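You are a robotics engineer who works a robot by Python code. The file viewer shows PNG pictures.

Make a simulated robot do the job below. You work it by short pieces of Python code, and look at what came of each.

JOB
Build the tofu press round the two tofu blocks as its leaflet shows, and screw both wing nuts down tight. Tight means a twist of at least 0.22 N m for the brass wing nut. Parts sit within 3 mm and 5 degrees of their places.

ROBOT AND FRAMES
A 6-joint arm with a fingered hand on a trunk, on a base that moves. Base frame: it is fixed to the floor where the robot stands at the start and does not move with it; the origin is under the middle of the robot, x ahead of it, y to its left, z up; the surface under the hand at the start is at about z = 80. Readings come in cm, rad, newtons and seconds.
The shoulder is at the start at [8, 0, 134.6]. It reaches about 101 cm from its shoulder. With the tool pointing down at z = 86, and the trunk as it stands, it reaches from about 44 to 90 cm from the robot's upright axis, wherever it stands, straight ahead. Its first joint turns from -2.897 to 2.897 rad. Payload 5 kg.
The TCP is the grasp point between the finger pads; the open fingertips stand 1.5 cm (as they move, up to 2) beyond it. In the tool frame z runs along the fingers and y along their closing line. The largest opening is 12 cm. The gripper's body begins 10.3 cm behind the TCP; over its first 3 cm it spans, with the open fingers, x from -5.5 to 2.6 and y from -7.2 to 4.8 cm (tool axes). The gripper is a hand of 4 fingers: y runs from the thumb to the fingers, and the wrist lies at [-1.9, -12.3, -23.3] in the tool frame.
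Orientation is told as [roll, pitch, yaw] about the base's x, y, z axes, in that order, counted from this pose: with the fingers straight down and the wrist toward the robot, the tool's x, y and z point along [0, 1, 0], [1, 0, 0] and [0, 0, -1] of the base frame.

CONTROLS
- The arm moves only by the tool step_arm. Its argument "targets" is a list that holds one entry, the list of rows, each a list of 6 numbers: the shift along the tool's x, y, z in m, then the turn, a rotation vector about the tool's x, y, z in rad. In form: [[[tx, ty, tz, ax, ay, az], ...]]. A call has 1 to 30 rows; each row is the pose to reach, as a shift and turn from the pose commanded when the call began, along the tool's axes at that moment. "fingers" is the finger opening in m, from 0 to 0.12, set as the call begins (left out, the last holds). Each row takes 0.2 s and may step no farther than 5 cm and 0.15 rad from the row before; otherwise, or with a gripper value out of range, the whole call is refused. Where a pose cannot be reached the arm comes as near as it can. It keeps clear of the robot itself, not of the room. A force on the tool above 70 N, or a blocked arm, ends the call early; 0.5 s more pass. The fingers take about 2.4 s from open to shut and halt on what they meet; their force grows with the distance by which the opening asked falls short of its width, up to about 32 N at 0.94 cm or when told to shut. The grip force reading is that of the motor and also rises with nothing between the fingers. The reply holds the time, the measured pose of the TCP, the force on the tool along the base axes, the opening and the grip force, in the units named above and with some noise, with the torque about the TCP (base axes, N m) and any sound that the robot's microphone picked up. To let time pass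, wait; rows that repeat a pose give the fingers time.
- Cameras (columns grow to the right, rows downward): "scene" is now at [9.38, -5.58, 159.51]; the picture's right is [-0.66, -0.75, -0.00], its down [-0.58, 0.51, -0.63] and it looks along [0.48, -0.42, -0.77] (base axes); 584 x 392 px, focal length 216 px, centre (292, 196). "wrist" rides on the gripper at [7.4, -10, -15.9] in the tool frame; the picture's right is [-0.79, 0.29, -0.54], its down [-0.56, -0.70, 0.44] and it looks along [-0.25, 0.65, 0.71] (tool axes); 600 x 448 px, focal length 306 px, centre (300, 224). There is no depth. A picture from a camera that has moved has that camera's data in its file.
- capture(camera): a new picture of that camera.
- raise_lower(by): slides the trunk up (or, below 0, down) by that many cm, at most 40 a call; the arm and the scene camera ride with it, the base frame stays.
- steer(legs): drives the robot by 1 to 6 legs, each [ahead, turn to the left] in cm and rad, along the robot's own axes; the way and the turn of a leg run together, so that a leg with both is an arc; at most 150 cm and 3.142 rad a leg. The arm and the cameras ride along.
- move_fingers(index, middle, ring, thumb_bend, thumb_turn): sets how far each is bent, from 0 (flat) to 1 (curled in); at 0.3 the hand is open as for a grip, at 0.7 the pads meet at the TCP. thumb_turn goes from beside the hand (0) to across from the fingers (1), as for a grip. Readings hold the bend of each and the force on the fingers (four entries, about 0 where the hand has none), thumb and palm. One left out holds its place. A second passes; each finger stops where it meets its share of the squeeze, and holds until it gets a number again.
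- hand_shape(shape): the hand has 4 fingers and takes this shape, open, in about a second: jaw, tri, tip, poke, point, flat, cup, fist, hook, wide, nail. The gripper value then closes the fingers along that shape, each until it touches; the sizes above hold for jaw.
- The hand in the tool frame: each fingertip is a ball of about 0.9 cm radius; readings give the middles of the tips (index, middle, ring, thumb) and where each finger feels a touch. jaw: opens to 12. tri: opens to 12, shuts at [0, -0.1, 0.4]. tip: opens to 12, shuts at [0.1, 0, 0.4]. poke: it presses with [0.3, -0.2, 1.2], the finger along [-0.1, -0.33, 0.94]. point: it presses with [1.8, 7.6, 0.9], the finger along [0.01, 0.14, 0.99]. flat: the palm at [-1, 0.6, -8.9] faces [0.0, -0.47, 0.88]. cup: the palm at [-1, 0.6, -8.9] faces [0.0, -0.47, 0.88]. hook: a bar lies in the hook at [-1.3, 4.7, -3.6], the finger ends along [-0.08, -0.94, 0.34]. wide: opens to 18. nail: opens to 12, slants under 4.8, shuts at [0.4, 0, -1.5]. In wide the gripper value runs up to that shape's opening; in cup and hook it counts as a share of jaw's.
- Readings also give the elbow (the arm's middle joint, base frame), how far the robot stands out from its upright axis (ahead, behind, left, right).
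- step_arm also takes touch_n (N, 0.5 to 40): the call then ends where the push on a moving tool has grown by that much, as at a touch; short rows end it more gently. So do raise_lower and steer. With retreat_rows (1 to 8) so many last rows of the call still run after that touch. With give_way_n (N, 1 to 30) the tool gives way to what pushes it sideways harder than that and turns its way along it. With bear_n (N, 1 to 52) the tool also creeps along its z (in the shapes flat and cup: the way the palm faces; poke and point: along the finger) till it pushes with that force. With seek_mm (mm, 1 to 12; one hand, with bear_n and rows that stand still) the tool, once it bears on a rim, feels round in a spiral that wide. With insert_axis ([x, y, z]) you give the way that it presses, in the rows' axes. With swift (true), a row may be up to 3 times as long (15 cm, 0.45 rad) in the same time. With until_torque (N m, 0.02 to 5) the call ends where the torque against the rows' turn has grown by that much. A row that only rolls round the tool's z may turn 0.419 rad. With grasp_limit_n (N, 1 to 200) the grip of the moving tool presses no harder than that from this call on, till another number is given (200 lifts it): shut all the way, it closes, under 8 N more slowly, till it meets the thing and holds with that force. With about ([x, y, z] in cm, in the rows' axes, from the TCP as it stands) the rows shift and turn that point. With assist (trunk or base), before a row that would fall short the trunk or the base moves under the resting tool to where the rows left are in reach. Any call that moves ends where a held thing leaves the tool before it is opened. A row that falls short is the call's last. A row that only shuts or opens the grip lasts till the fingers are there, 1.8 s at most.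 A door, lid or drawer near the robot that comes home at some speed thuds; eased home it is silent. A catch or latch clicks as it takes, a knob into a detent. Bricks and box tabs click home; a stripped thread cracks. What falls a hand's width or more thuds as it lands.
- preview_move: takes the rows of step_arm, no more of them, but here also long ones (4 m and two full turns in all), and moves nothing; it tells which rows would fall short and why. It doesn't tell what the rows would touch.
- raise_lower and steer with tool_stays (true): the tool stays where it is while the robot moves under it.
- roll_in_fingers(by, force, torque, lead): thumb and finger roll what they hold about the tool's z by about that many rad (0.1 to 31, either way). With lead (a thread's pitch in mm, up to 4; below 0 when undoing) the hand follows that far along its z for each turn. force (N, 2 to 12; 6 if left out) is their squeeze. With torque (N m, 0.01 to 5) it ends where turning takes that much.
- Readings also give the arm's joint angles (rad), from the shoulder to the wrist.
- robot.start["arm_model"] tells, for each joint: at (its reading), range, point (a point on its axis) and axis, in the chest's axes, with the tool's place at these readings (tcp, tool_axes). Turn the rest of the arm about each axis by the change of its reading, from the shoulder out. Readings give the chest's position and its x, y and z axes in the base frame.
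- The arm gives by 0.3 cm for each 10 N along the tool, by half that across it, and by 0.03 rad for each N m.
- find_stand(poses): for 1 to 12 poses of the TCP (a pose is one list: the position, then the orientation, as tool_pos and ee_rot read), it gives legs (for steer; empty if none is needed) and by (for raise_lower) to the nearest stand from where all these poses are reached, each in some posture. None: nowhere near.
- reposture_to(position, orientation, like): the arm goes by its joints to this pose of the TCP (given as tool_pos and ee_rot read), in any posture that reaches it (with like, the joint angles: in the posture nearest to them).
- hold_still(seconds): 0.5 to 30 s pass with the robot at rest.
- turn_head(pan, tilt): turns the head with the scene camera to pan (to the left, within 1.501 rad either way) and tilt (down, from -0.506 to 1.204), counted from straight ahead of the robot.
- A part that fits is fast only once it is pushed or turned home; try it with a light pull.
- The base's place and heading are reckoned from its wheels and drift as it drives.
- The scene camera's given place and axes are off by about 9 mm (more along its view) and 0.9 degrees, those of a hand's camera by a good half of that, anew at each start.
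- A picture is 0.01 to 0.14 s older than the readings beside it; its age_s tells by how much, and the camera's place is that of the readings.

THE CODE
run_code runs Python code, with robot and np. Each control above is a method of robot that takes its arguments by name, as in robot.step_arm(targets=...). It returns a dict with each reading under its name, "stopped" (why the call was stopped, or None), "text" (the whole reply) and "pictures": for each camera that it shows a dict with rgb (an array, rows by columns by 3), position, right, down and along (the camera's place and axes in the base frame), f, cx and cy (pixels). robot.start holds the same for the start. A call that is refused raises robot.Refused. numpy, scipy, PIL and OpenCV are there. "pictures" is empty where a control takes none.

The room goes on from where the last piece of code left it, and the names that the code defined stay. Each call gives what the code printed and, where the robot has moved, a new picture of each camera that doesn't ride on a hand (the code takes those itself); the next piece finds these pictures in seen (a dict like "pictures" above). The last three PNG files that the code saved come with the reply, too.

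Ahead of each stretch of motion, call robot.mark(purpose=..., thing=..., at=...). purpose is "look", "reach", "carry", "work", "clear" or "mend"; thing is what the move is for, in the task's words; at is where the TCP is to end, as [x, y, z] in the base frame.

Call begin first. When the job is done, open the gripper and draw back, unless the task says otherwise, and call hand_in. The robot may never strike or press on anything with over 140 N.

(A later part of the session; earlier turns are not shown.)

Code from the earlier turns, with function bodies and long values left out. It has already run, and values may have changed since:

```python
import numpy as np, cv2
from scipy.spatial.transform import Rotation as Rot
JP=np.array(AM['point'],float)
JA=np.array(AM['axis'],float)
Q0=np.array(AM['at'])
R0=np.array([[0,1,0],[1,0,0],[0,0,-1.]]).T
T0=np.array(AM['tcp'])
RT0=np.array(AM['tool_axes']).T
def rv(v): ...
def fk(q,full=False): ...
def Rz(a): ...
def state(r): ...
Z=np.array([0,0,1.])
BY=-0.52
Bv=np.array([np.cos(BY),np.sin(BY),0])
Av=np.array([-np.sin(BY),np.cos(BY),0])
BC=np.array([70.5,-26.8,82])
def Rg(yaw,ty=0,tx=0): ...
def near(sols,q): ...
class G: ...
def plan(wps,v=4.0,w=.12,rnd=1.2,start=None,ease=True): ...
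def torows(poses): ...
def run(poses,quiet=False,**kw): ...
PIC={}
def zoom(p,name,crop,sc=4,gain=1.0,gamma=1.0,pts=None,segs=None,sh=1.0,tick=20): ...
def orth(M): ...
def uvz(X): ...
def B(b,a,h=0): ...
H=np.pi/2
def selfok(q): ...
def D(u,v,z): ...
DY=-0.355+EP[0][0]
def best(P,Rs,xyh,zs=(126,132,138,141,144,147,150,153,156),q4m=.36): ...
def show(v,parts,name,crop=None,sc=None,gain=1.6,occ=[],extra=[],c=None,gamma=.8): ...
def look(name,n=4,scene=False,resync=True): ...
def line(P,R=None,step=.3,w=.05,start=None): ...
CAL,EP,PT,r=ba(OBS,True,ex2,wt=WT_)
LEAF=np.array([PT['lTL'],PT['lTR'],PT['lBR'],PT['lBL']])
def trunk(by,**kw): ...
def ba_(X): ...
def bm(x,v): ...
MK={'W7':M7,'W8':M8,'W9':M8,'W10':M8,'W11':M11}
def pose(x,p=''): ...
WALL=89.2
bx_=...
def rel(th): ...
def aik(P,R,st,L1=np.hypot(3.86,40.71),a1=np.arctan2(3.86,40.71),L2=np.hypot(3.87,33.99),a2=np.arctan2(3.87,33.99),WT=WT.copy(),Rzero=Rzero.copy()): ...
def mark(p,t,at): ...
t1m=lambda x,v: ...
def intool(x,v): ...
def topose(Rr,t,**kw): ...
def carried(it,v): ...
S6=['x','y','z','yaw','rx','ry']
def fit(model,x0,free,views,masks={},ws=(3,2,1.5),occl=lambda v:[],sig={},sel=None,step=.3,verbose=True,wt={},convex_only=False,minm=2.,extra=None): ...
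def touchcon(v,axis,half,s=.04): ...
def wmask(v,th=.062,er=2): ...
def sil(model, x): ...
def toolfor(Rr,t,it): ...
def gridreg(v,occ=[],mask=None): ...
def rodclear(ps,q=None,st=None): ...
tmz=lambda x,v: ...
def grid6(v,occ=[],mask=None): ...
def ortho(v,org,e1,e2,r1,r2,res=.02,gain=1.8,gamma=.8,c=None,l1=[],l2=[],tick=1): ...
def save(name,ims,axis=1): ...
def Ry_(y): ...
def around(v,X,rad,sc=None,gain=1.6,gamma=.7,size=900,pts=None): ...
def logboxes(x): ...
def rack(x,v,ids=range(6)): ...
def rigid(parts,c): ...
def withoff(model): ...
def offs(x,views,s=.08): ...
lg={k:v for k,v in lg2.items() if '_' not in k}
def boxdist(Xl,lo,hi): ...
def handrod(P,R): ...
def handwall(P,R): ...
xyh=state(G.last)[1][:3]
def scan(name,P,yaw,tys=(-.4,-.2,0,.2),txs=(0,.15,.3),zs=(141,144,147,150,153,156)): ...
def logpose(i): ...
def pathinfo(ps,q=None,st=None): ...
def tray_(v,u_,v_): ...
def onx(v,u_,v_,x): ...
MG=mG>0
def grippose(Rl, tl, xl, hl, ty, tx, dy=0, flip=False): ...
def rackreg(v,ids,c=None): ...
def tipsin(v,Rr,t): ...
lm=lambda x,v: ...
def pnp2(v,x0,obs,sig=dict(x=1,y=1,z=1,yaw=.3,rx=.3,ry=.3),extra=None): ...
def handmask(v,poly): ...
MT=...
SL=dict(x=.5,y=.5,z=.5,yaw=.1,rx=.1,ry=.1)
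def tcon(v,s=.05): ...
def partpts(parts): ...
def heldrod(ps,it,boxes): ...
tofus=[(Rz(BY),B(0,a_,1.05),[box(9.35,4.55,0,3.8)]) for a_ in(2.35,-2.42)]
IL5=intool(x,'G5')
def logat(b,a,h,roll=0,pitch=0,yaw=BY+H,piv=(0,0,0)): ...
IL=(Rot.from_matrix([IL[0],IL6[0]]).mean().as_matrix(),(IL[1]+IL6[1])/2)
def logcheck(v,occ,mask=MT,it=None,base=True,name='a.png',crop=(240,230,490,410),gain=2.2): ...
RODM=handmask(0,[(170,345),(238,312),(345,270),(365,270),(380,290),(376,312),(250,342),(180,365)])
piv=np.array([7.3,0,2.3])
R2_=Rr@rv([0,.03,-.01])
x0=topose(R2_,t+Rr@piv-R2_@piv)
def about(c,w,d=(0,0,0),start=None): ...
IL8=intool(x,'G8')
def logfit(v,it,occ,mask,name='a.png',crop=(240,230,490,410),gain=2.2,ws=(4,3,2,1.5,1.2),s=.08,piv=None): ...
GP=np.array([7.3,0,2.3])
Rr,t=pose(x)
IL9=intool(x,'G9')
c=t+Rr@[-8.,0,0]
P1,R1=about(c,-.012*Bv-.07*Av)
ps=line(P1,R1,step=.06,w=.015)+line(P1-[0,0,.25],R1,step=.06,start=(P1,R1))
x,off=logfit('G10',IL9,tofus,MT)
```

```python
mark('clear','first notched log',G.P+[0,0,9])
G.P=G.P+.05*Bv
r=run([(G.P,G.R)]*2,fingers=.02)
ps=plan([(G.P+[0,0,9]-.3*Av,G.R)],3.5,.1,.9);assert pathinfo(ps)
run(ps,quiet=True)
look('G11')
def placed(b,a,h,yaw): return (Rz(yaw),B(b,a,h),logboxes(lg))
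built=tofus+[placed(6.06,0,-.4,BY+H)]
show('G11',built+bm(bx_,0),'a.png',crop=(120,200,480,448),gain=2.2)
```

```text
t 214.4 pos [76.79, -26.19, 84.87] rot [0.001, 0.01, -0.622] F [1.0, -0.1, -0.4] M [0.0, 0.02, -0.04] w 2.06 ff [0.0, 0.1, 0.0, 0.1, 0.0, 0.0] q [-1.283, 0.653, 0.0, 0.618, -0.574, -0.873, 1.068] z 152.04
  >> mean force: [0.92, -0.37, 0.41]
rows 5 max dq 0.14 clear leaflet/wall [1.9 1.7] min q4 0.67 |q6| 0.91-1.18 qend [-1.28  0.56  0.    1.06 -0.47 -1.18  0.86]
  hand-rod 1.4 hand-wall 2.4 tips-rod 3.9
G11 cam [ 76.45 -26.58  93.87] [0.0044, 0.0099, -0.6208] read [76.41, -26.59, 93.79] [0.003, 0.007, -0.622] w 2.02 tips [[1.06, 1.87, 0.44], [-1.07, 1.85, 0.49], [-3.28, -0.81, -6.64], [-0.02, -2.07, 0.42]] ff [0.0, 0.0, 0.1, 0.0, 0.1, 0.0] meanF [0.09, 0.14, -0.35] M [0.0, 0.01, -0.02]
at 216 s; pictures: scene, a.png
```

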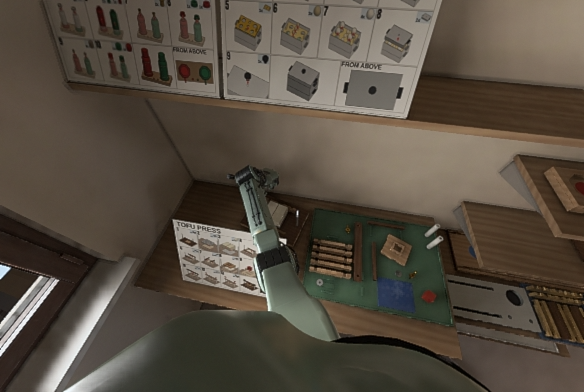

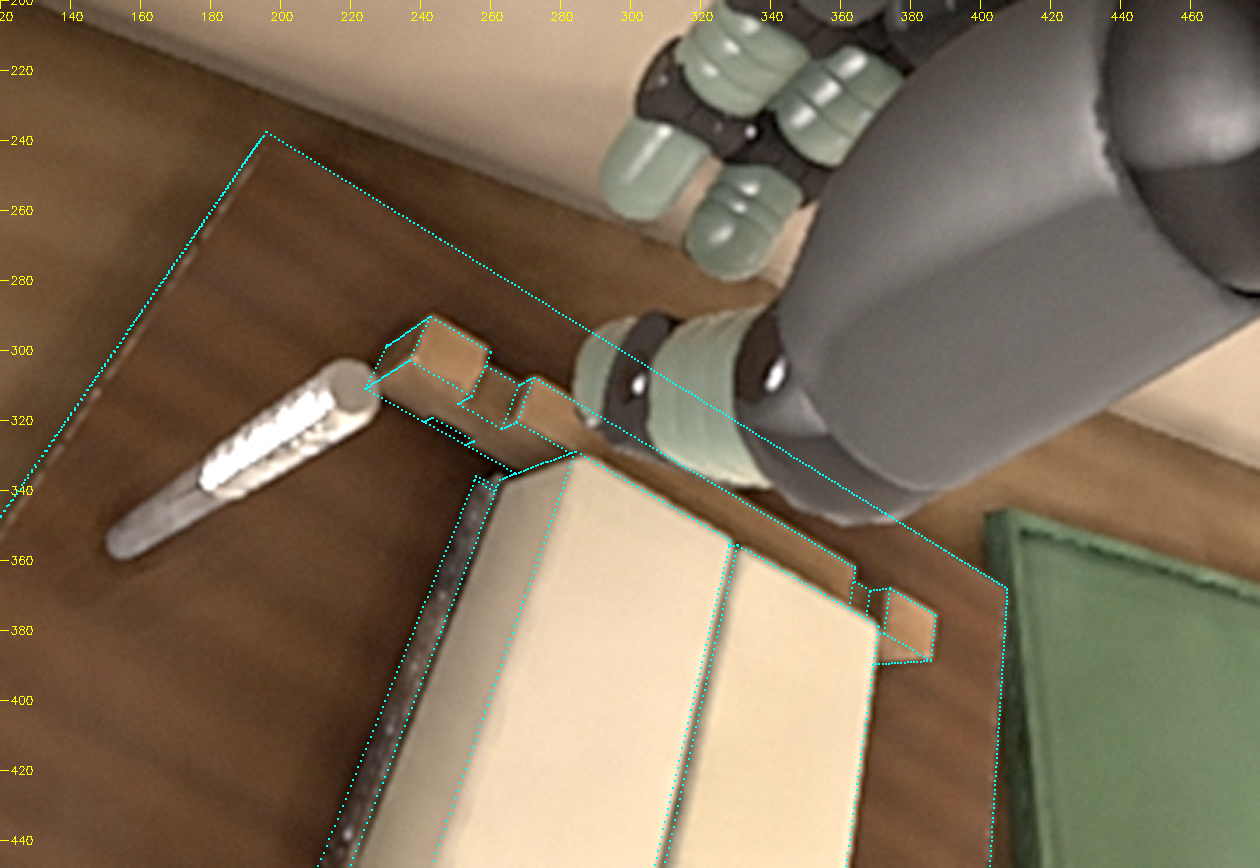

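```python
Rl,tl=logpose(4)
Pg,RgL=grippose(Rl,tl,6.8,1.97,0,.13,.07)
q,st=state(G.last)
wps=[(B(5,4,17.5),G.R),(B(2,-9,18.5),Rg(-.52,0,.05)),(D(66,-22,100),Rg(-.42,0,.1)),(Pg+[0,0,10],RgL),(Pg+[0,0,7.0],RgL)]
ps=plan(wps,4.5,.12,.9);pathinfo(ps)
def qend(ps,q,st):
    for P,R in ps:
        qq=near(aik(P,R,st),q);q=q if qq is None else qq
    return q
q1=qend(ps,q,st)
ILn=(np.diag([1.,-1,-1]),np.array([-6.8,0,2.55]))
for z in(146,147,148,149):
    s=np.r_[st[:3],z];print('--- trunk',z)
    pathinfo([(Pg,RgL)],q=q1,st=s);q2=qend([(Pg,RgL)],q1,s)
    Rr,t=logat(-6.06,0,-.4,0,0,BY+3*H);Pp,Rp=toolfor(Rr,t,ILn)
    w2=[(Pg+[0,0,6],RgL),(D(66,-25,94),Rg(DY+.6,0,.05)),(D(67,-24,96),Rg(DY+1.6)),(D(66,-19,99.5),Rg(DY+2.4)),(Pp+[0,0,15],Rp),(Pp+[0,0,6],Rp),(Pp,Rp)]
    p2=plan(w2,3.5,.13,.9,start=(Pg,RgL));pathinfo(p2,q=q2,st=s);print(heldrod(p2,ILn,logboxes(lg)))
```

```text
rows 12 max dq 0.16 clear leaflet/wall [2.5 2.2] min q4 1.13 |q6| 1.21-1.51 qend [-0.74 -0.01  0.    1.8   0.   -1.28 -0.01]
  hand-rod 3.3 hand-wall 2.9 tips-rod 2.6
--- trunk 146
rows 1 max dq 0.03 clear leaflet/wall [ 4.5 16.9] min q4 1.77 |q6| 1.25-1.25 qend [-0.74 -0.01  0.    1.77  0.   -1.25 -0.01]
  hand-rod 7.1 hand-wall 17.5 tips-rod 8.7
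no IK at row 15 [ 53.78 -46.21  96.34]
no IK at row 16 [ 53.92 -45.43  96.89]
no IK at row 17 [ 54.06 -44.63  97.45]
no IK at row 18 [ 54.2  -43.85  98.  ]
no IK at row 19 [ 54.34 -43.05  98.55]
no IK at row 20 [ 54.5  -42.22  99.11]
no IK at row 21 [ 55.   -40.68  99.48]
no IK at row 22 [ 55.99 -38.14  99.64]
no IK at row 23 [ 57.06 -35.44  99.75]
no IK at row 24 [ 58.14 -32.72  99.8 ]
no IK at row 25 [ 58.81 -31.05  98.5 ]
no IK at row 26 [ 58.92 -30.76  95.5 ]
no IK at row 27 [ 58.92 -30.76  92.05]
no IK at row 28 [ 58.92 -30.76  88.6 ]
rows 31 max dq 1.11 clear leaflet/wall [1.9 4.4] min q4 0.63 |q6| 1.28-2.00 qend [-1.03  0.74  0.    0.63  0.32 -1.94 -2.6 ]
  hand-rod 1.7 hand-wall 13.8 tips-rod 2.7
0.0
--- trunk 147
rows 1 max dq 0.06 clear leaflet/wall [ 4.5 16.9] min q4 1.74 |q6| 1.22-1.22 qend [-0.74 -0.01  0.    1.74  0.   -1.22 -0.01]
  hand-rod 7.1 hand-wall 17.5 tips-rod 8.7
no IK at row 15 [ 53.78 -46.21  96.34]
no IK at row 16 [ 53.92 -45.43  96.89]
no IK at row 17 [ 54.06 -44.63  97.45]
no IK at row 18 [ 54.2  -43.85  98.  ]
no IK at row 19 [ 54.34 -43.05  98.55]
no IK at row 20 [ 54.5  -42.22  99.11]
no IK at row 21 [ 55.   -40.68  99.48]
no IK at row 22 [ 55.99 -38.14  99.64]
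no IK at row 23 [ 57.06 -35.44  99.75]
no IK at row 24 [ 58.14 -32.72  99.8 ]
no IK at row 25 [ 58.81 -31.05  98.5 ]
no IK at row 26 [ 58.92 -30.76  95.5 ]
no IK at row 27 [ 58.92 -30.76  92.05]
no IK at row 28 [ 58.92 -30.76  88.6 ]
rows 31 max dq 1.11 clear leaflet/wall [2.6 4.4] min q4 0.56 |q6| 1.25-1.98 qend [-1.03  0.76  0.    0.56  0.32 -1.89 -2.62]
  hand-rod 1.7 hand-wall 13.8 tips-rod 2.7
0.0
--- trunk 148
rows 1 max dq 0.09 clear leaflet/wall [ 4.5 16.9] min q4 1.72 |q6| 1.19-1.19 qend [-0.74 -0.01  0.    1.72  0.   -1.19 -0.01]
  hand-rod 7.1 hand-wall 17.5 tips-rod 8.7
no IK at row 15 [ 53.78 -46.21  96.34]
no IK at row 16 [ 53.92 -45.43  96.89]
no IK at row 17 [ 54.06 -44.63  97.45]
no IK at row 18 [ 54.2  -43.85  98.  ]
no IK at row 19 [ 54.34 -43.05  98.55]
no IK at row 20 [ 54.5  -42.22  99.11]
no IK at row 21 [ 55.   -40.68  99.48]
no IK at row 22 [ 55.99 -38.14  99.64]
no IK at row 23 [ 57.06 -35.44  99.75]
no IK at row 24 [ 58.14 -32.72  99.8 ]
no IK at row 25 [ 58.81 -31.05  98.5 ]
no IK at row 26 [ 58.92 -30.76  95.5 ]
no IK at row 27 [ 58.92 -30.76  92.05]
no IK at row 28 [ 58.92 -30.76  88.6 ]
rows 31 max dq 1.11 clear leaflet/wall [2.6 4.4] min q4 0.47 |q6| 1.22-1.96 qend [-1.03  0.79  0.    0.47  0.31 -1.83 -2.64]
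  hand-rod 1.7 hand-wall 13.8 tips-rod 2.7
0.0
--- trunk 149
rows 1 max dq 0.12 clear leaflet/wall [ 4.5 16.9] min q4 1.69 |q6| 1.16-1.16 qend [-0.74 -0.01  0.    1.69  0.   -1.16 -0.01]
  hand-rod 7.1 hand-wall 17.5 tips-rod 8.7
no IK at row 16 [ 53.92 -45.43  96.89]
no IK at row 17 [ 54.06 -44.63  97.45]
no IK at row 18 [ 54.2  -43.85  98.  ]
no IK at row 19 [ 54.34 -43.05  98.55]
no IK at row 20 [ 54.5  -42.22  99.11]
no IK at row 21 [ 55.   -40.68  99.48]
no IK at row 22 [ 55.99 -38.14  99.64]
no IK at row 23 [ 57.06 -35.44  99.75]
no IK at row 24 [ 58.14 -32.72  99.8 ]
no IK at row 25 [ 58.81 -31.05  98.5 ]
no IK at row 26 [ 58.92 -30.76  95.5 ]
no IK at row 27 [ 58.92 -30.76  92.05]
rows 31 max dq 0.97 clear leaflet/wall [2.6 4.4] min q4 0.31 |q6| 1.19-1.99 qend [-1.03  0.85  0.    0.31  0.3  -1.74 -2.67]
  hand-rod 1.7 hand-wall 13.8 tips-rod 2.7
0.0
at 216 s; pictures: none, as the robot has not moved
```

```python
print(robot.start['arm_model'])
import time;t0=time.time()
for i in range(200): fk(q,True)
print((time.time()-t0)/200)
```

```text
{'at': [1.68267, 1.15907, 0.0, 0.64438, 0.66567, -1.823, -1.51721], 'range': [[-2.86234, 2.86234], [-1.15192, 2.16421], [0.0, 0.0], [0.03491, 2.56563], [-2.86234, 2.86234], [-2.00713, 2.00713], [-3.00197, 3.00197]], 'point': [[8.0, 0.04, 10.51], [8.0, 0.04, 0.01], [6.75, -11.09, -4.88], [3.66, -38.58, -12.73], [2.38, -49.99, -13.99], [-0.13, -72.33, -8.65], [4.08, -72.33, -14.24]], 'axis': [[0.0, -0.0003, -1.0], [-0.9938, 0.1116, -0.0001], [0.0, 0.0, 0.0], [-0.9938, 0.1116, -0.0001], [-0.1086, -0.9669, 0.2308], [-0.7975, -0.0539, -0.6009], [0.6018, -0.0002, -0.7987]], 'slides': [False, False, False, False, False, False, False], 'tcp': [12.16, -70.4, -31.95], 'tool_axes': [[-0.0001, 1.0, -0.0004], [1.0, 0.0001, -0.0001], [-0.0001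, -0.0004, -1.0]]}
0.0002583956718444824
at 216 s; pictures: none, as the robot has not moved
```

```python
JAn=[a/max(np.linalg.norm(a),1e-9) for a in np.array(JA)]
def fkb(Q,st):
    n=len(Q);R=np.tile(np.eye(3),(n,1,1));t=np.zeros((n,3));pts=[]
    for i in range(7):
        pts.append(R@JP[i]+t)
        if i==2: continue
        Ri=Rot.from_rotvec(JAn[i][None]*(Q[:,i]-Q0[i])[:,None]).as_matrix()
        t=np.einsum('nij,nj->ni',R,JP[i]-Ri@JP[i])+t;R=R@Ri
    pts=np.stack(pts,1);E=Rz(st[2]);o=np.array([st[0],st[1],st[3]])
    return (R@T0+t)@E.T+o,E@R@RT0,pts@E.T+o,pts[:,3]
def handsph(w=1.2):
    h=w/2+.85;k=(h-1.45)
    return np.array([[0,-h-.05,.4,1.],[.2,-2.3-k*.85,-1.3,1.15],[.3,-3-k*.65,-3.2,1.3],[.4,-3.7-k*.45,-5.2,1.5],[.3,-4-k*.2,-7.5,2.3],[0,-4.3,-10.5,2.7],
      [1.1,h,.5,.9],[-1.1,h,.5,.9],[1.3,2.3+k*.85,-1.1,1.05],[-1.1,2.3+k*.85,-1.1,1.05],[1.4,3.6+k*.6,-3.6,1.2],[-1,3.6+k*.6,-3.6,1.2],[1.4,3.5+k*.1,-7.5,1.5],[-1.4,3.5,-7.5,1.5],[-3.9,3.3,-7.3,1.6],[-3.4,2,-3.8,1.3],[-3.3,-.6,-6.3,1.3],
      [-1.5,0,-9.8,4.2],[-1.5,-3.5,-13,4.4],[-1.5,-7.5,-17.3,4.3],[7.4,-10,-15.9,2.5],[3.5,-9,-16.5,2.2]])
def obox(R,t,lo,hi): return (R,np.array(t,float),np.array(lo,float),np.array(hi,float))
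RD=Rz(DY);O3=np.zeros(3)
OBS={'desk':obox(RD,O3,[30,-150,60],[95,60,81.4]),'plate':obox(Rz(BY),BC,[-10.2,-14.2,-3],[10.2,14.2,0]),'stack':obox(Rz(BY),BC,[-4.8,-4.8,0],[4.8,4.8,4.9]),
 'logB':obox(Rz(BY),BC,[5.4,-8.6,0],[6.7,8.6,2.8]),'rack':obox(RD,O3,[51,-39.4,80],[62.1,-22.1,84.2]),
 'rodR':obox(np.eye(3),[*PT['rodR'][:2],0],[-.4,-.4,82],[.4,.4,96.6]),'rodL':obox(np.eye(3),[*PT['rodL'][:2],0],[-.4,-.4,82],[.4,.4,96.6]),
 'sl1':obox(np.eye(3),[*PT['sl1'][:2],0],[-1,-1,80],[1,1,90.7]),'sl2':obox(np.eye(3),[*PT['sl2'][:2],0],[-1,-1,80],[1,1,90.7]),
 'shelfR':obox(RD,O3,[58,-150,90],[95,-84,130]),'shelfU':obox(RD,O3,[57,-150,142],[95,60,150]),'wall':obox(RD,O3,[WALL,-200,0],[150,100,200])}
e1=LEAF[1]-LEAF[0];e2=LEAF[3]-LEAF[0];e1n=e1/np.linalg.norm(e1);e2n=e2-e1n*(e2@e1n);e2n/=np.linalg.norm(e2n)
OBS['leaf']=obox(np.c_[e1n,e2n,np.cross(e1n,e2n)],LEAF[0],[0,0,-.1],[np.linalg.norm(e1),np.linalg.norm(e2),.1])
def sdf(X,b):
    d=np.abs((X-b[1])@b[0]-(b[2]+b[3])/2)-(b[3]-b[2])/2
    return np.linalg.norm(np.maximum(d,0),axis=-1)+np.minimum(d.max(-1),0)
def spheres(Q,st,held,w):
    P,R,pts,el=fkb(Q,st);t=np.linspace(0,1,6)[None,:,None];t2=np.linspace(0,1,10)[None,:,None]
    S=handsph(w) if held is None else np.r_[handsph(w),held]
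    X=np.concatenate([pts[:,1:2]+t*(pts[:,3:4]-pts[:,1:2]),pts[:,3:4],pts[:,4:5]+t2*(pts[:,5:6]-pts[:,4:5]),pts[:,5:6],P[:,None]+np.einsum('nij,kj->nki',R,S[:,:3])],1)
    return P,R,X,np.r_[[7]*6,7.8,[5.3]*10,6.3,S[:,3]],el
def heldsph(it,L,w,h,z0=0):
    r=max(min(w,h)/2,.3);r=min(r,1.2);ax=lambda a:np.linspace(-a/2+min(r,a/2)*.6,a/2-min(r,a/2)*.6,max(1,int(np.ceil(a/(1.6*r))))) if a>2*r+.01 else [0]
    X=np.array([[x,y,z0+h/2+z] for x in ax(L) for y in ax(w) for z in ax(h)]);return np.c_[X@it[0].T+it[1],np.full(len(X),r)]
def report(ps,held=None,w=1.2,q=None,st=None,skip=()):
    q_,st_=state(G.last);q=q_ if q is None else q;st=st_ if st is None else st;Q=[];ok=True;q0=q
    for i,(P,R) in enumerate(ps):
        qq=near(aik(P,R,st),q)
        if qq is None: print('no IK',i);ok=False;continue
        if not selfok(qq): print('column',i);ok=False
        Q.append(qq);q=qq
    Q=np.array(Q);P,R,X,rad,el=spheres(Q,st,held,w);o={}
    for k,b in OBS.items():
        if k in skip: continue
        d=sdf(X,b)-rad
        if d.min()<4: i,j=np.unravel_index(d.argmin(),d.shape);o[k]='%.1f(row%d,%s)'%(d.min(),i,'arm' if j<18 else 'hand%d'%(j-18) if j<40 else 'held')
    mdq=np.abs(np.diff(np.r_[[q0],Q],axis=0)).max()
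    print('rows',len(ps),'mdq %.2f q4min %.2f |q6|max %.2f'%(mdq,Q[:,3].min(),np.abs(Q[:,5]).max()),o,'qend',q);G.qend=q
    return ok and mdq<.6
FREE=[0,1,3,4,5,6]
def optpath(A,Bp,held=None,w=1.2,q=None,st=None,qB=None,via=[],N=22,marg=2.8,up=None,maxtilt=.35,skip=(),it=60,tA=None,tB=None):
    q_,st_=state(G.last);q=q_ if q is None else q;st=st_ if st is None else st
    qa=near(aik(*A,st),q);keys=[qa]
    for p in via: keys.append(near(aik(*p,st),keys[-1]))
    keys.append(near(aik(*Bp,st),keys[-1] if qB is None else qB));assert all(k is not None for k in keys),keys
    keys=np.array(keys);Q=np.stack([np.interp(np.linspace(0,1,N),np.linspace(0,1,len(keys)),keys[:,j]) for j in range(7)],1)
    obs=[b for k,b in OBS.items() if k not in skip]
    P,R,X,rad,el=spheres(Q[[0,-1]],st,held,w);D0=np.stack([sdf(X,b)-rad for b in obs],-1)
    s=np.arange(N)[:,None,None];M=np.minimum(marg,np.minimum(D0[0][None]+.35*s,D0[1][None]+.35*(N-1-s)))
    def feat(Q,M):
        P,R,X,rad,el=spheres(Q,st,held,w);Dd=np.stack([sdf(X,b)-rad for b in obs],-1)
        pen=np.sqrt((np.maximum(M-Dd,0)**2).sum(1)+1e-8)*3
        lim=np.c_[np.maximum(np.abs(Q[:,5])-1.93,0),np.maximum(.42-Q[:,3],0),np.maximum(np.abs(Q[:,6])-2.9,0),np.maximum(np.abs(Q[:,4])-1.7,0),np.maximum(Q[:,3]-2.45,0),np.maximum(Q[:,5]+.35,0)]*150
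        col=np.maximum(2.3-el[:,0],0)*(np.abs(Q[:,0])<1.2)*4
        tl=np.zeros(len(Q)) if up is None else np.maximum(np.arccos(np.clip((R@up)[:,2],-1,1))-maxtilt,0)*60
        return np.c_[P,R.reshape(-1,9)*14,Q*6],np.c_[pen,lim,col,tl]
    D1=np.diff(np.eye(N),axis=0)*.35;D2=np.diff(np.eye(N),2,axis=0)*1.6;Lm=np.r_[D1,D2]
    def cost(F,Pn): return ((Lm@F)**2).sum()+(Pn[1:-1]**2).sum()
    F,Pn=feat(Q,M);c=cost(F,Pn);lam=1.;LL=Lm.T@Lm
    for k in range(it):
        JF=[];JP_=[]
        for j in FREE:
            Q2=Q.copy();Q2[:,j]+=1e-4;F2,P2=feat(Q2,M);JF.append((F2-F)/1e-4);JP_.append((P2-Pn)/1e-4)
        JF=np.stack(JF,-1)[1:-1];JP_=np.stack(JP_,-1)[1:-1];n=N-2
        Hh=np.einsum('ab,afi,bfj->aibj',LL[1:-1,1:-1],JF,JF);g=np.einsum('af,afi->ai',(LL@F)[1:-1],JF)+np.einsum('af,afi->ai',Pn[1:-1],JP_)
        for a in range(n): Hh[a,:,a,:]+=JP_[a].T@JP_[a]
        Hh=Hh.reshape(n*6,n*6)
        for tr in range(8):
            dq=-np.linalg.solve(Hh+lam*30*np.eye(n*6),g.ravel()).reshape(n,6);Q2=Q.copy();Q2[1:-1,FREE]+=dq;F2,P2=feat(Q2,M);c2=cost(F2,P2)
            if c2<c: break
            lam*=4
        else: break
        done=c-c2<1e-4*c;Q,F,Pn,c=Q2,F2,P2,c2;lam=max(lam/4,1e-3)
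        if done: break
    P,R,_,_=fkb(Q,st);print('opt cost %.1f pen %.2f'%(c,(Pn[1:-1]**2).sum()))
    return [A]+[(P[i],orth(R[i])) for i in range(1,N-1)]+[Bp]
s=np.r_[st[:3],148];q2=qend([(Pg,RgL)],q1,s);hs=heldsph(ILn,17,1.2,3.2)
Rr,t=logat(-6.06,0,-.4,0.06,0,BY+3*H);Pp,Rp=toolfor(Rr,t,ILn)
print(best(Pp,[Rp],xyh),aik(Pp+[0,0,4],Rp,s))
w2=optpath((Pg+[0,0,4.5],RgL),(Pp+[0,0,3.5],Rp),hs,q=q2,st=s,via=[(D(64,-27,90),Rg(DY+1.5,-.1,.1))],qB=np.array([-1,.7,0,.6,.3,-1.8,-2.6]),up=ILn[0][:,2],maxtilt=.4)
p2=plan(w2+[(Pp+[0,0,1],Rp)],3.5,.12,.6,start=(Pg,RgL));report(p2,hs,q=q2,st=s)
for P,R in p2[::2]: print(uvz(P),ba_(P),np.round(Rot.from_matrix(R@R0.T).as_euler('ZYX'),2))
```

```text
(4.3, 150, 0, array([-1.04,  0.74,  0.  ,  0.54,  0.29, -1.79, -2.63])) []
Traceback (most recent call last):
  File "code125", line 91, in <module>
    w2=optpath((Pg+[0,0,4.5],RgL),(Pp+[0,0,3.5],Rp),hs,q=q2,st=s,via=[(D(64,-27,90),Rg(DY+1.5,-.1,.1))],qB=np.array([-1,.7,0,.6,.3,-1.8,-2.6]),up=ILn[0][:,2],maxtilt=.4)
  File "code125", line 56, in optpath
    keys.append(near(aik(*Bp,st),keys[-1] if qB is None else qB));assert all(k is not None for k in keys),keys
                                                                         ~~~^^^^^^^^^^^^^^^^^^^^^^^^^^^^^
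AssertionError: [array([-0.74, -0.  ,  0.  ,  1.84,  0.  , -1.32, -0.01]), array([-0.5 ,  0.22,  0.  ,  1.63,  0.57, -1.81, -1.63]), None]
at 216 s; pictures: none, as the robot has not moved
```

```python
s=np.r_[st[:3],150.3];q2=qend([(Pg,RgL)],q1,s)
for roll in(0,.06,.12):
  for h in(-.4,1,2.5):
    Rr,t=logat(-6.06,0,h,roll,0,BY+3*H);print(roll,h,[np.round(q_[[3,5]],2) for q_ in aik(*toolfor(Rr,t,ILn),s) if q_[5]<0])
Rr,t=logat(-6.3,0,2.0,0.12,0,BY+3*H);Ea=toolfor(Rr,t,ILn)
Rr,t=logat(-6.06,0,.5,0.07,0,BY+3*H);Eb=toolfor(Rr,t,ILn)
w2=optpath((Pg+[0,0,4.5],RgL),Ea,hs,q=q2,st=s,via=[(D(64,-27,90),Rg(DY+1.5,-.1,.1))],qB=np.array([-1,.7,0,.6,.3,-1.8,-2.6]),up=ILn[0][:,2],maxtilt=.4)
p2=plan(w2+[Eb],3.5,.12,.6,start=(Pg,RgL));report(p2,hs,q=q2,st=s)
for P,R in p2[::2]: print(uvz(P),ba_(P),np.round(Rot.from_matrix(R@R0.T).as_euler('ZYX'),2))
```

```text
0 -0.4 []
0 1 [array([ 0.34, -1.75]), array([ 0.34, -1.4 ])]
0 2.5 [array([ 0.53, -1.87])]
0.06 -0.4 [array([ 0.52, -1.77])]
0.06 1 [array([ 0.63, -1.85])]
0.06 2.5 [array([ 0.73, -1.91])]
0.12 -0.4 [array([ 0.72, -1.82])]
0.12 1 [array([ 0.79, -1.88])]
0.12 2.5 [array([ 0.86, -1.93])]
opt cost 119.8 pen 8.29
rows 29 mdq 0.23 q4min 0.63 |q6|max 1.95 {'desk': '0.5(row0,held)', 'plate': '0.2(row28,held)', 'stack': '0.6(row26,held)', 'rack': '0.1(row0,hand0)', 'rodR': '-0.5(row18,held)', 'leaf': '1.7(row26,arm)'} qend [-1.04  0.7   0.    0.63  0.29 -1.83 -2.61]
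[ 64.73 -23.98  84.72] [ -3.43 -23.39   1.94] [-0.38  0.13  0.  ]
[ 65.01 -24.8   88.25] [ -2.97 -24.12   5.47] [-0.26  0.11 -0.03]
[ 65.29 -26.31  88.96] [ -2.34 -25.52   6.18] [-0.04  0.1  -0.1 ]
[ 65.1  -27.76  89.56] [ -2.18 -26.97   6.78] [ 0.18  0.08 -0.17]
[ 64.38 -28.97  90.22] [ -2.61 -28.31   7.44] [ 0.41  0.07 -0.24]
[ 63.16 -29.52  91.  ] [ -3.66 -29.13   8.22] [ 0.63  0.06 -0.3 ]
[ 61.75 -28.87  91.8 ] [ -5.18 -28.84   9.02] [ 0.86  0.03 -0.34]
[ 60.56 -26.67  92.37] [ -6.85 -26.98   9.59] [ 1.1   0.02 -0.37]
[ 59.84 -23.08  92.56] [ -8.4  -23.66   9.78] [ 1.33  0.01 -0.39]
[ 59.54 -18.55  92.37] [ -9.75 -19.32   9.59] [ 1.57  0.03 -0.4 ]
[ 59.93 -13.97  91.9 ] [-10.45 -14.78   9.12] [ 1.8   0.07 -0.4 ]
[ 61.43 -10.32  90.99] [ -9.85 -10.88   8.21] [ 2.03  0.11 -0.35]
[63.35 -8.13 89.61] [-8.5  -8.3   6.83] [ 2.25  0.14 -0.25]
[64.88 -7.34 88.06] [-7.2  -7.17  5.28] [ 2.44  0.13 -0.08]
[65.9  -7.2  85.82] [-6.24 -6.8   3.04] [ 2.53  0.07 -0.  ]
at 216 s; pictures: none, as the robot has not moved
```

```python
for i,txs in((0,(.13,.2)),(4,(0,-.1))):
  for tx in txs:
    for ty in(0,-.15,.15):
        Rl_,tl_=logpose(i);P_,R_=grippose(Rl_,tl_,-6.8,2.,ty,tx,0,True)
        print(i,tx,ty,[(z,[np.round(q_[[3,5,6]],2).tolist() for q_ in aik(P_,R_,np.r_[st[:3],z]) if q_[5]<0]) for z in(144,147,150,153,156)])
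```

```text
0 0.13 0 [(144, []), (147, []), (150, []), (153, []), (156, [[1.25, -1.93, 2.9]])]
0 0.13 -0.15 [(144, []), (147, []), (150, []), (153, []), (156, [[1.21, -1.96, 2.79]])]
0 0.13 0.15 [(144, []), (147, []), (150, []), (153, [[1.37, -2.0, 2.99]]), (156, [])]
0 0.2 0 [(144, []), (147, []), (150, []), (153, [[1.44, -1.99, 2.88]]), (156, [[1.33, -1.9, 2.89]])]
0 0.2 -0.15 [(144, []), (147, []), (150, []), (153, []), (156, [[1.3, -1.92, 2.78]])]
0 0.2 0.15 [(144, []), (147, []), (150, []), (153, [[1.44, -1.96, 2.99]]), (156, [])]
4 0 0 [(144, []), (147, []), (150, [[0.57, -1.89, 2.97]]), (153, []), (156, [])]
4 0 -0.15 [(144, []), (147, []), (150, [[0.48, -1.87, 2.87]]), (153, []), (156, [])]
4 0 0.15 [(144, []), (147, []), (150, []), (153, []), (156, [])]
4 -0.1 0 [(144, []), (147, [[0.39, -1.93, 2.98]]), (150, []), (153, []), (156, [])]
4 -0.1 -0.15 [(144, []), (147, []), (150, []), (153, []), (156, [])]
4 -0.1 0.15 [(144, []), (147, []), (150, []), (153, []), (156, [])]
at 216 s; pictures: none, as the robot has not moved
```

```python
res={}
for nm,via in (('over',[(D(63,-25,94),Rg(DY+1.3,-.5,.1)),(D(61,-13,96),Rg(DY+2.1,-.45,.35))]),('front',[(D(54,-28,89),Rg(DY+1.5,-.45,.1)),(D(55,-20,89),Rg(DY+2.2,-.4,.45))])):
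    try:
        w2=optpath((Pg+[0,0,4.5],RgL),Ea,hs,q=q2,st=s,via=via,qB=np.array([-1,.7,0,.6,.3,-1.8,-2.6]),up=ILn[0][:,2],maxtilt=.6,N=30,it=100)
    except AssertionError as e: print(nm,e);continue
    p2=plan(w2+[Eb],3.5,.13,.6,start=(Pg,RgL));report(p2,hs,q=q2,st=s);report(plan(w2[3:-3],1,.04,.3,start=w2[2]),hs,q=qend(w2[:3],q2,s),st=s);res[nm]=w2
    for P,R in p2[::3]: print(uvz(P),ba_(P),np.round(Rot.from_matrix(R@R0.T).as_euler('ZYX'),2))
```

```text
opt cost 49.3 pen 6.91
rows 29 mdq 0.16 q4min 0.63 |q6|max 1.94 {'desk': '0.5(row0,held)', 'plate': '0.2(row28,held)', 'stack': '0.7(row28,held)', 'rack': '0.1(row0,hand0)', 'rodR': '2.5(row25,hand5)', 'leaf': '2.2(row26,arm)'} qend [-1.04  0.7   0.    0.63  0.29 -1.83 -2.61]
rows 65 mdq 0.05 q4min 1.21 |q6|max 1.91 {'plate': '3.4(row64,held)', 'stack': '2.2(row64,hand0)', 'rack': '3.2(row0,held)', 'rodR': '2.7(row39,held)', 'leaf': '2.7(row42,hand17)'} qend [-0.9   0.4   0.    1.21  0.67 -1.91 -2.49]
[ 64.73 -23.98  84.67] [ -3.43 -23.39   1.89] [-0.38  0.13  0.  ]
[ 64.86 -23.93  89.22] [ -3.31 -23.31   6.44] [-0.13  0.07 -0.06]
[ 64.86 -23.38  91.49] [ -3.44 -22.77   8.71] [ 0.22  0.   -0.18]
[ 64.64 -22.01  94.09] [ -3.98 -21.49  11.31] [ 0.57 -0.02 -0.33]
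[ 64.28 -19.31  97.01] [ -4.97 -18.95  14.23] [ 0.92  0.03 -0.48]
[ 64.12 -14.66  99.07] [ -6.22 -14.47  16.29] [ 1.27  0.1  -0.58]
[64.25 -9.54 96.51] [-7.29 -9.46 13.73] [ 1.65  0.1  -0.59]
[63.59 -6.68 92.01] [-8.6  -6.83  9.23] [ 2.03  0.03 -0.54]
[63.86 -6.11 88.85] [-8.48 -6.22  6.07] [ 2.32  0.03 -0.31]
[65.59 -7.09 86.8 ] [-6.56 -6.77  4.02] [ 2.52  0.1  -0.01]
opt cost 59.0 pen 10.03
rows 28 mdq 0.18 q4min 0.63 |q6|max 1.94 {'desk': '0.5(row0,held)', 'plate': '0.2(row27,held)', 'stack': '0.7(row27,held)', 'rack': '0.1(row0,hand0)', 'rodR': '2.5(row24,hand5)', 'leaf': '2.1(row25,arm)'} qend [-1.04  0.7   0.    0.63  0.29 -1.83 -2.61]
rows 64 mdq 0.06 q4min 1.29 |q6|max 1.93 {'plate': '2.8(row63,held)', 'stack': '2.4(row63,held)', 'rack': '2.7(row0,held)', 'rodR': '2.6(row46,held)', 'leaf': '2.7(row53,hand17)'} qend [-0.89  0.36  0.    1.29  0.61 -1.93 -2.53]
[ 64.73 -23.98  84.72] [ -3.43 -23.39   1.94] [-0.38  0.13  0.  ]
[ 64.45 -24.61  89.06] [ -3.55 -24.06   6.28] [-0.13  0.06 -0.06]
[ 63.06 -25.38  89.96] [ -4.73 -25.13   7.18] [ 0.22 -0.01 -0.18]
[ 60.53 -25.72  90.12] [ -7.11 -26.06   7.34] [ 0.59 -0.03 -0.31]
[ 57.22 -25.28  90.14] [-10.42 -26.41   7.36] [ 0.96  0.02 -0.4 ]
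[ 54.32 -23.57  90.28] [-13.64 -25.43   7.5 ] [ 1.34  0.1  -0.4 ]
[ 54.73 -20.01  90.3 ] [-14.09 -21.87   7.52] [ 1.72  0.13 -0.38]
[ 59.6  -13.04  89.55] [-10.99 -13.95   6.77] [ 2.09  0.1  -0.41]
[64.2  -6.87 88.08] [-7.96 -6.87  5.3 ] [ 2.41  0.07 -0.22]
[65.9  -7.2  85.82] [-6.24 -6.8   3.04] [ 2.53  0.07 -0.  ]
at 216 s; pictures: none, as the robot has not moved
```

```python
OBS['rack']=obox(RD,O3,[51,-39.4,80],[65.3,-22.1,84.2])
A_=(G.P+[0,0,1.5],G.R)
w1=optpath(A_,(Pg+[0,0,6.5],RgL),None,w=1.6,via=[(B(2,-9,18.5),Rg(-.52,0,.05))],N=20)
ps=plan(w1+[(Pg+[0,0,4.1],RgL)],4.5,.12,.7);assert report(ps,w=1.6)
mark('reach','second notched log',Pg)
run(ps,fingers=.015,quiet=True)
trunk(-1.7)
def aboverack(v,i,Pg,Rl,tl):
    look(v);MK[v]=MG
    d,parts=rackreg(v,range(i+1));print(tipsin(v,Rl,tl+d),(G.P-Pg-d)@Rl)
    show(v,parts,'b.png',crop=(200,220,470,420));return d
d=aboverack('G12',4,Pg,Rl,tl)
```

```text
opt cost 11.4 pen 0.02
rows 11 mdq 0.15 q4min 1.13 |q6|max 1.48 {'rack': '1.8(row10,hand7)', 'rodR': '2.5(row5,hand0)', 'wall': '3.2(row0,hand12)', 'leaf': '2.9(row9,hand20)'} qend [-0.74 -0.01  0.    1.72  0.   -1.19 -0.01]
trunk [3.94, -22.93, 150.35] [51.74, -45.79, 85.66] None
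G12 cam [ 51.78 -45.87  85.59] [-0.0028, 0.1272, -0.376] read [51.75, -45.8, 85.64] [-0.001, 0.124, -0.372] w 1.37 tips [[1.11, 1.62, 0.52], [-1.11, 1.67, 0.42], [-3.29, -0.78, -6.48], [-0.02, -1.87, 0.24]] ff [0.0, 0.0, 0.0, 0.0, 0.0, 0.0] meanF [0.4, 0.02, -0.34] M [-0.02, -0.03, 0.03]
tx=-0.040(0.010) ty=0.008(0.028) tz=-0.072(0.043) {'G12': (570, 0.2)}
rack offset uvz [-0.04 -0.01 -0.07]
[[ 7.99 -1.89  4.07]
 [ 5.77 -1.95  4.17]
 [ 6.86  1.54  4.79]] [ 0.08 -0.22  2.35]
at 220 s; pictures: scene, b.png
```

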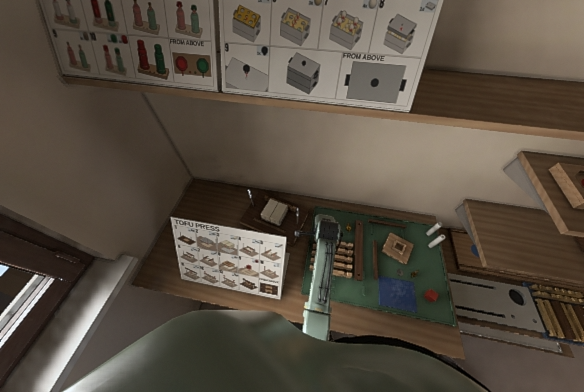

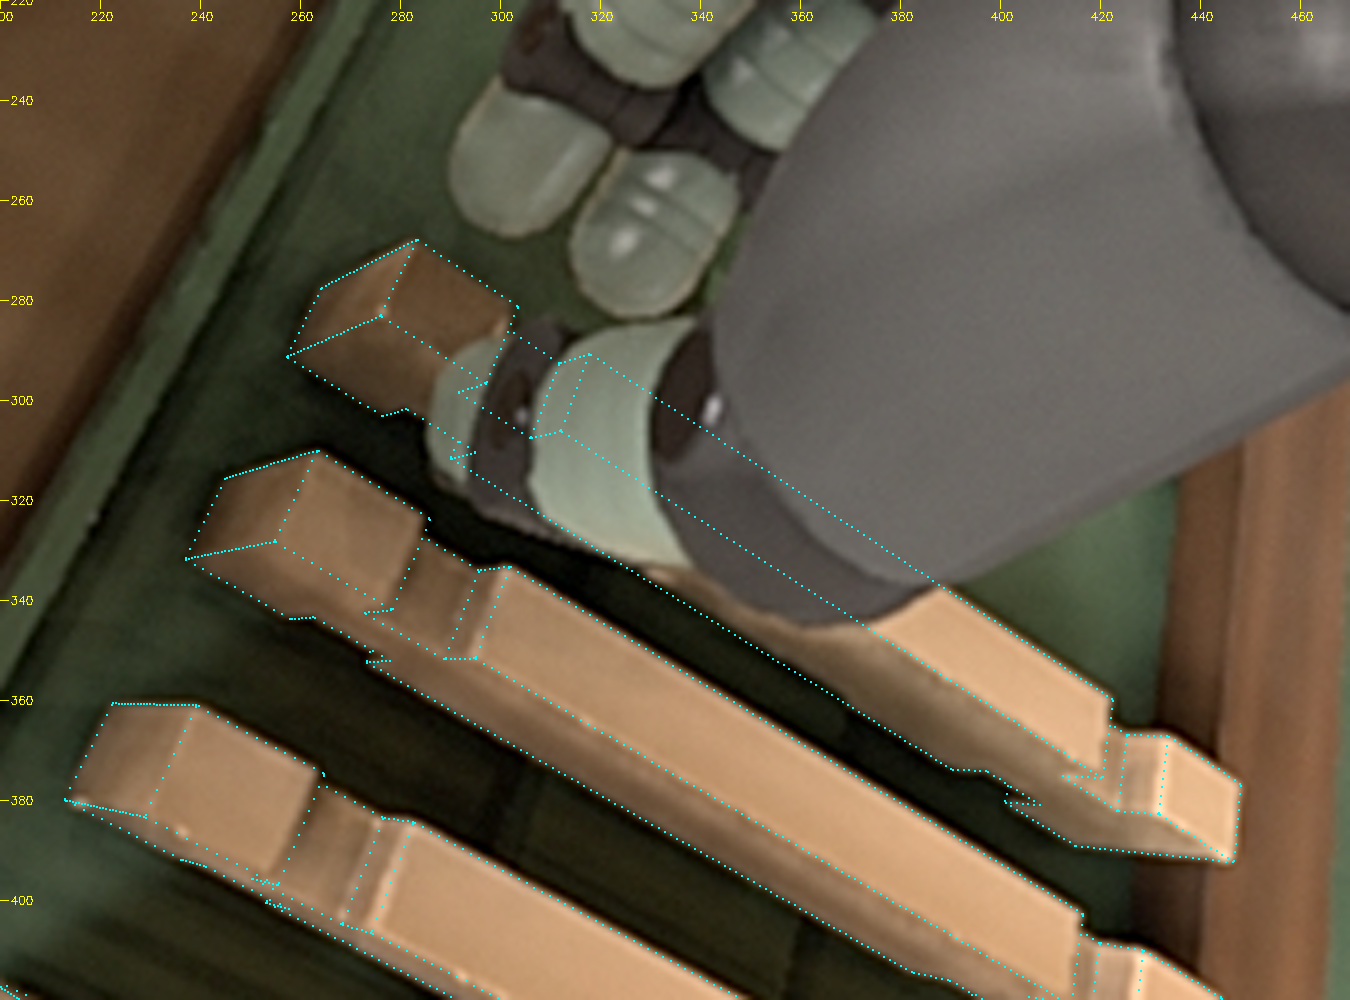

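```python
def pickdown(Pg,Rg_,d,name,sgn=1,lim=20,lift=4.5,at=None):
    f=Rg_[:,1]*[1,1,0];f/=np.linalg.norm(f)
    P0=Pg+d+[0,0,1.7];P1=Pg+d+[0,0,.9]+.02*f*sgn;P2=Pg+d+.1*f*sgn
    ps=line(P0,Rg_,step=.3)+line(P1,Rg_,step=.3,start=(P0,Rg_))+line(P2,Rg_,step=.2,start=(P1,Rg_))
    r=run(ps,touch_n=2.5)
    if r['stopped']: return False
    G.P=G.P-.05*f*sgn
    r=run([(G.P,G.R)]*2,fingers=0.0,grasp_limit_n=lim);print(r['fingertips'])
    mark('carry',name,at)
    P0=G.P.copy()
    ps=line(P0+[0,0,1.0],step=.5)+plan([(P0+[0,0,lift],G.R)],2.5,.1,.4,start=(P0+[0,0,1.0],G.R))
    r=run(ps,quiet=True);return True
def inhand(v,it0,mask=MT,crop=(250,230,500,410),ws=(8,6,4,3,2,1.5,1.2)):
    MK[v]=mask;x0=carried(it0,v)
    x=fit(lm,x0,S6,[v],MK,ws=ws,sig=SL,step=.15,extra=tcon(v))
    P,R=PIC[v]['tool'];print('touch in log',[np.round(((P+R@np.array(t))-pose(x)[1])@pose(x)[0],2).tolist() for t in PIC[v]['r']['touch'] if t])
    it=intool(x,v);print(Rot.from_matrix(it[0]@np.diag([1.,-1,-1])).as_rotvec().round(3),it[1])
    show(v,lm(x,0),'a.png',crop=crop);return it
if pickdown(Pg,RgL,d,'second notched log',at=Eb[0]):
    look('G13');IL=inhand('G13',(IL5[0],IL5[1]+[.45,0,-.15]))
```

```text
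t 222.9 pos [51.58, -45.91, 83.2] rot [-0.003, 0.127, -0.373] F [0.2, 0.2, 0.1] M [0.0, 0.01, -0.04] w 1.37 ff [0.1, 0.1, 0.1, 0.1, 0.1, 0.0] q [-0.74, -0.009, 0.0, 1.639, 0.003, -1.11, -0.01] z 150.35
t 224.4 pos [51.6, -45.91, 83.22] rot [-0.001, 0.124, -0.373] F [-0.1, 0.2, -0.3] M [-0.01, 0.01, -0.03] w 0.9 ff [10.0, 8.2, 0.0, 0.1, 18.0, 0.0] q [-0.74, -0.009, 0.0, 1.639, 0.003, -1.108, -0.012] z 150.35
  >> mean force: [-0.09, -0.28, 0.23]
  >> touch: [[1.09, 0.59, 0.44], [-1.23, 0.62, 0.4], -, [-0.07, -0.64, 0.3]]
[[1.09, 1.21, 0.48], [-1.17, 1.21, 0.35], [-3.28, -0.79, -7.4], [0.02, -1.35, 0.27]]
G13 cam [ 51.61 -45.89  87.67] [-0.0029, 0.1319, -0.3741] read [51.49, -45.9, 87.65] [-0.002, 0.128, -0.375] w 0.86 tips [[1.09, 1.21, 0.48], [-1.17, 1.21, 0.35], [-3.29, -0.54, -7.76], [0.02, -1.35, 0.27]] ff [9.3, 7.9, 0.0, 0.0, 17.1, 0.0] meanF [0.23, 0.25, -0.07] M [0.01, -0.03, -0.02]
x=48.796(0.023) y=-52.093(0.047) z=85.236(0.056) yaw=1.207(0.003) rx=0.162(0.011) ry=-0.020(0.006) {'G13': (306, 0.16)}
touch in log [[7.94, -0.66, 1.92], [5.59, -0.58, 2.03], [6.82, 0.62, 1.97]]
[ 0.03  0.02 -0.01] [-6.8  -0.03  2.48]
at 226 s; pictures: scene, a.png
```

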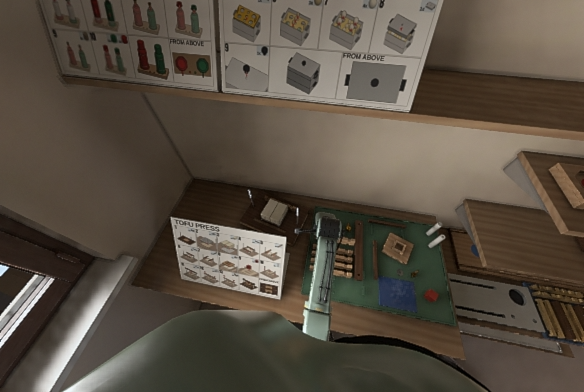

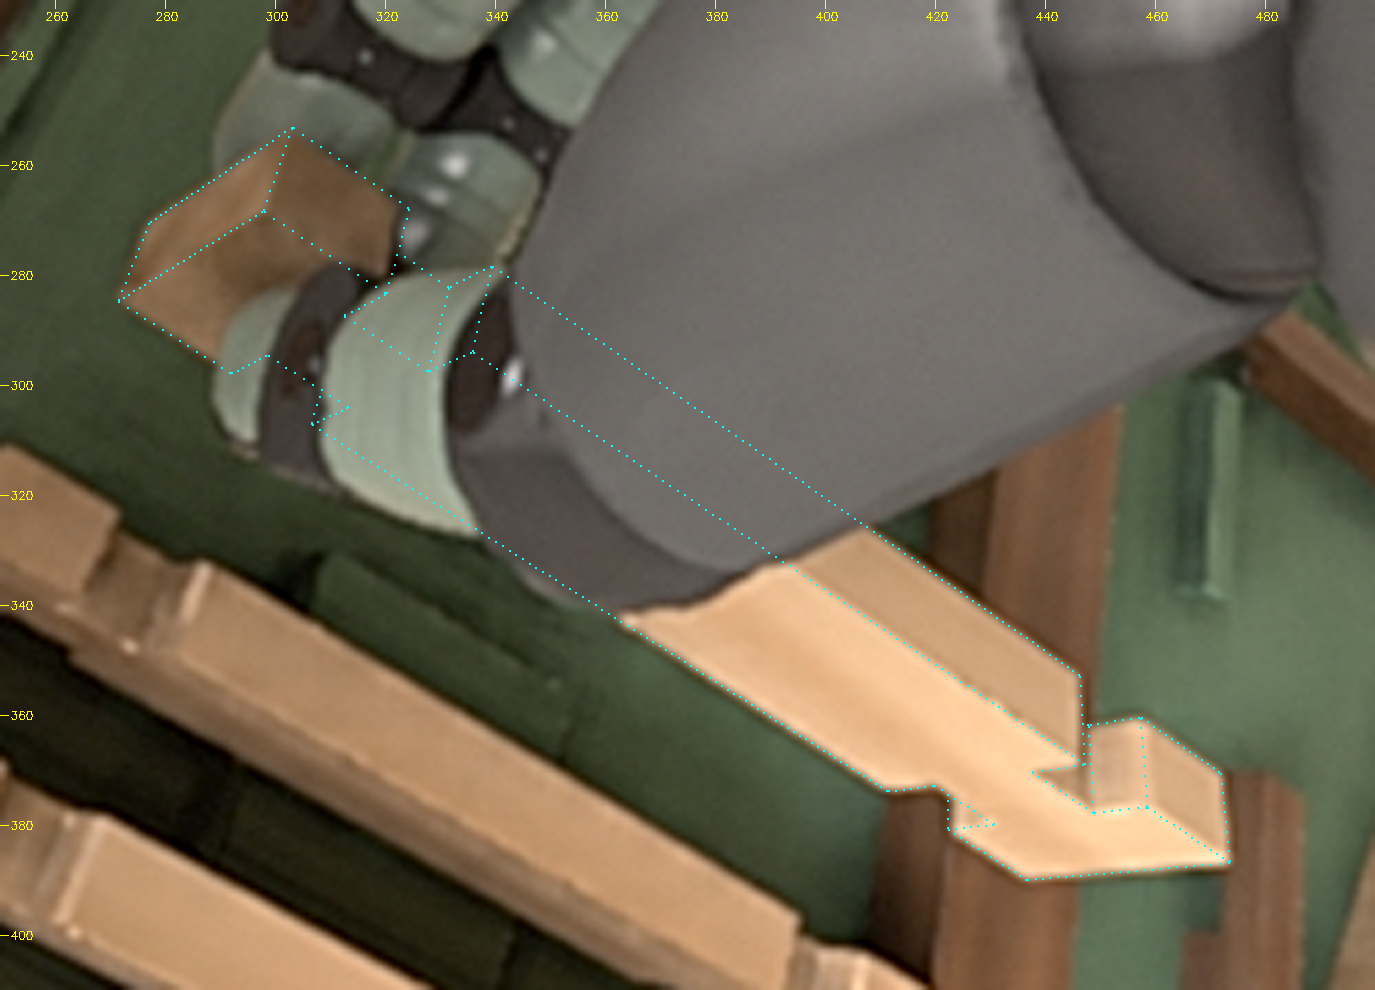

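```python
OBS['rack']=obox(RD,O3,[51,-39.4,80],[62.1,-22.1,84.2])
hs=heldsph(IL,17,1.2,3.2)
Rr,t=logat(-6.35,0,2.4,0.15,0,BY+3*H);Ea=toolfor(Rr,t,IL)
Rr,t=logat(-6.06,0,1.0,0.1,-.015,BY+3*H,piv=(8.5,-.6,0));Eb=toolfor(Rr,t,IL)
w2=optpath((G.P,G.R),Ea,hs,via=[(D(63,-25,94),Rg(DY+1.3,-.5,.1)),(D(61,-13,96),Rg(DY+2.1,-.45,.35))],qB=np.array([-1,.7,0,.6,.3,-1.8,-2.6]),up=IL[0][:,2],maxtilt=.6,N=30,it=100)
p2=plan(w2[1:]+[Eb],3.2,.12,.7);ok=report(p2,hs)
for k in range(0,len(p2)-1,3): 
    pass
print(robot.preview_move(targets=[torows(p2[:30])])['text'][:600])
```

```text
opt cost 45.6 pen 5.91
rows 29 mdq 0.14 q4min 0.67 |q6|max 1.94 {'desk': '1.9(row28,held)', 'plate': '0.6(row28,held)', 'stack': '0.7(row28,held)', 'rack': '2.3(row0,held)', 'rodR': '2.6(row28,hand5)', 'leaf': '2.2(row26,arm)'} qend [-1.04  0.69  0.    0.67  0.3  -1.85 -2.6 ]
every row is in reach
fingertips at the last pose, as now bent (base frame): [[57.1, -30.8, 85.6], [58.5, -28.9, 85.8], [60.5, -27.9, 94.1], [59.8, -31.4, 86.0]]
at 226 s; pictures: scene
```

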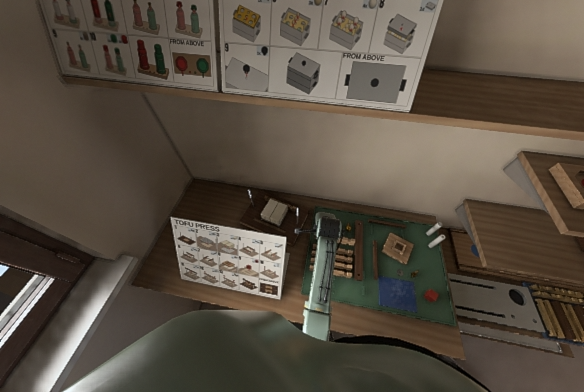

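```python
p2=plan(w2[1:-2],3.2,.12,.7);assert report(p2,hs)
run(p2)
look('G14')
IL_=inhand('G14',IL,ws=(3,2,1.5,1.2))
show('G14',lm(carried(IL_,'G14'),0)+built+bm(bx_,0),'b.png',crop=(100,130,560,448),gain=2)
```

```text
rows 26 mdq 0.14 q4min 1.06 |q6|max 1.93 {'desk': '3.8(row0,held)', 'plate': '2.9(row25,held)', 'stack': '1.6(row25,held)', 'rack': '2.3(row0,held)', 'rodR': '2.7(row15,held)', 'leaf': '2.6(row25,arm)'} qend [-0.94  0.49  0.    1.06  0.58 -1.93 -2.51]
t 231.9 pos [57.36, -28.44, 88.66] rot [-0.259, 0.006, 2.344] F [-0.6, 0.0, -0.7] M [-0.03, 0.05, 0.02] w 0.86 ff [9.4, 7.8, 0.0, 0.0, 17.1, 0.0] q [-0.948, 0.489, 0.0, 1.063, 0.581, -1.932, -2.506] z 150.4
  >> touch: [[1.15, 0.44, 0.33], [-1.18, 0.57, 0.44], -, [-0.07, -0.57, 0.35]]
G14 cam [ 57.23 -28.6   88.62] [-0.2581, 0.0099, 2.3432] read [57.33, -28.46, 88.67] [-0.257, 0.008, 2.343] w 0.81 tips [[1.07, 1.13, 0.44], [-1.17, 1.21, 0.35], [-3.29, -0.54, -7.76], [-0.11, -1.43, 0.27]] ff [10.2, 7.8, 0.0, 0.0, 17.9, 0.0] meanF [0.04, -0.25, -0.4] M [-0.03, 0.02, 0.03]
x=62.331(0.028) y=-23.485(0.059) z=87.892(0.045) yaw=-2.342(0.004) rx=0.038(0.012) ry=0.233(0.005) {'G14': (306, 0.18)}
touch in log [[7.95, -0.65, 1.95], [5.7, -0.62, 2.0], [6.92, 0.64, 2.0]]
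[ 0.02  0.02 -0.03] [-6.8   0.11  2.55]
at 232 s; pictures: scene, a.png, b.png
```

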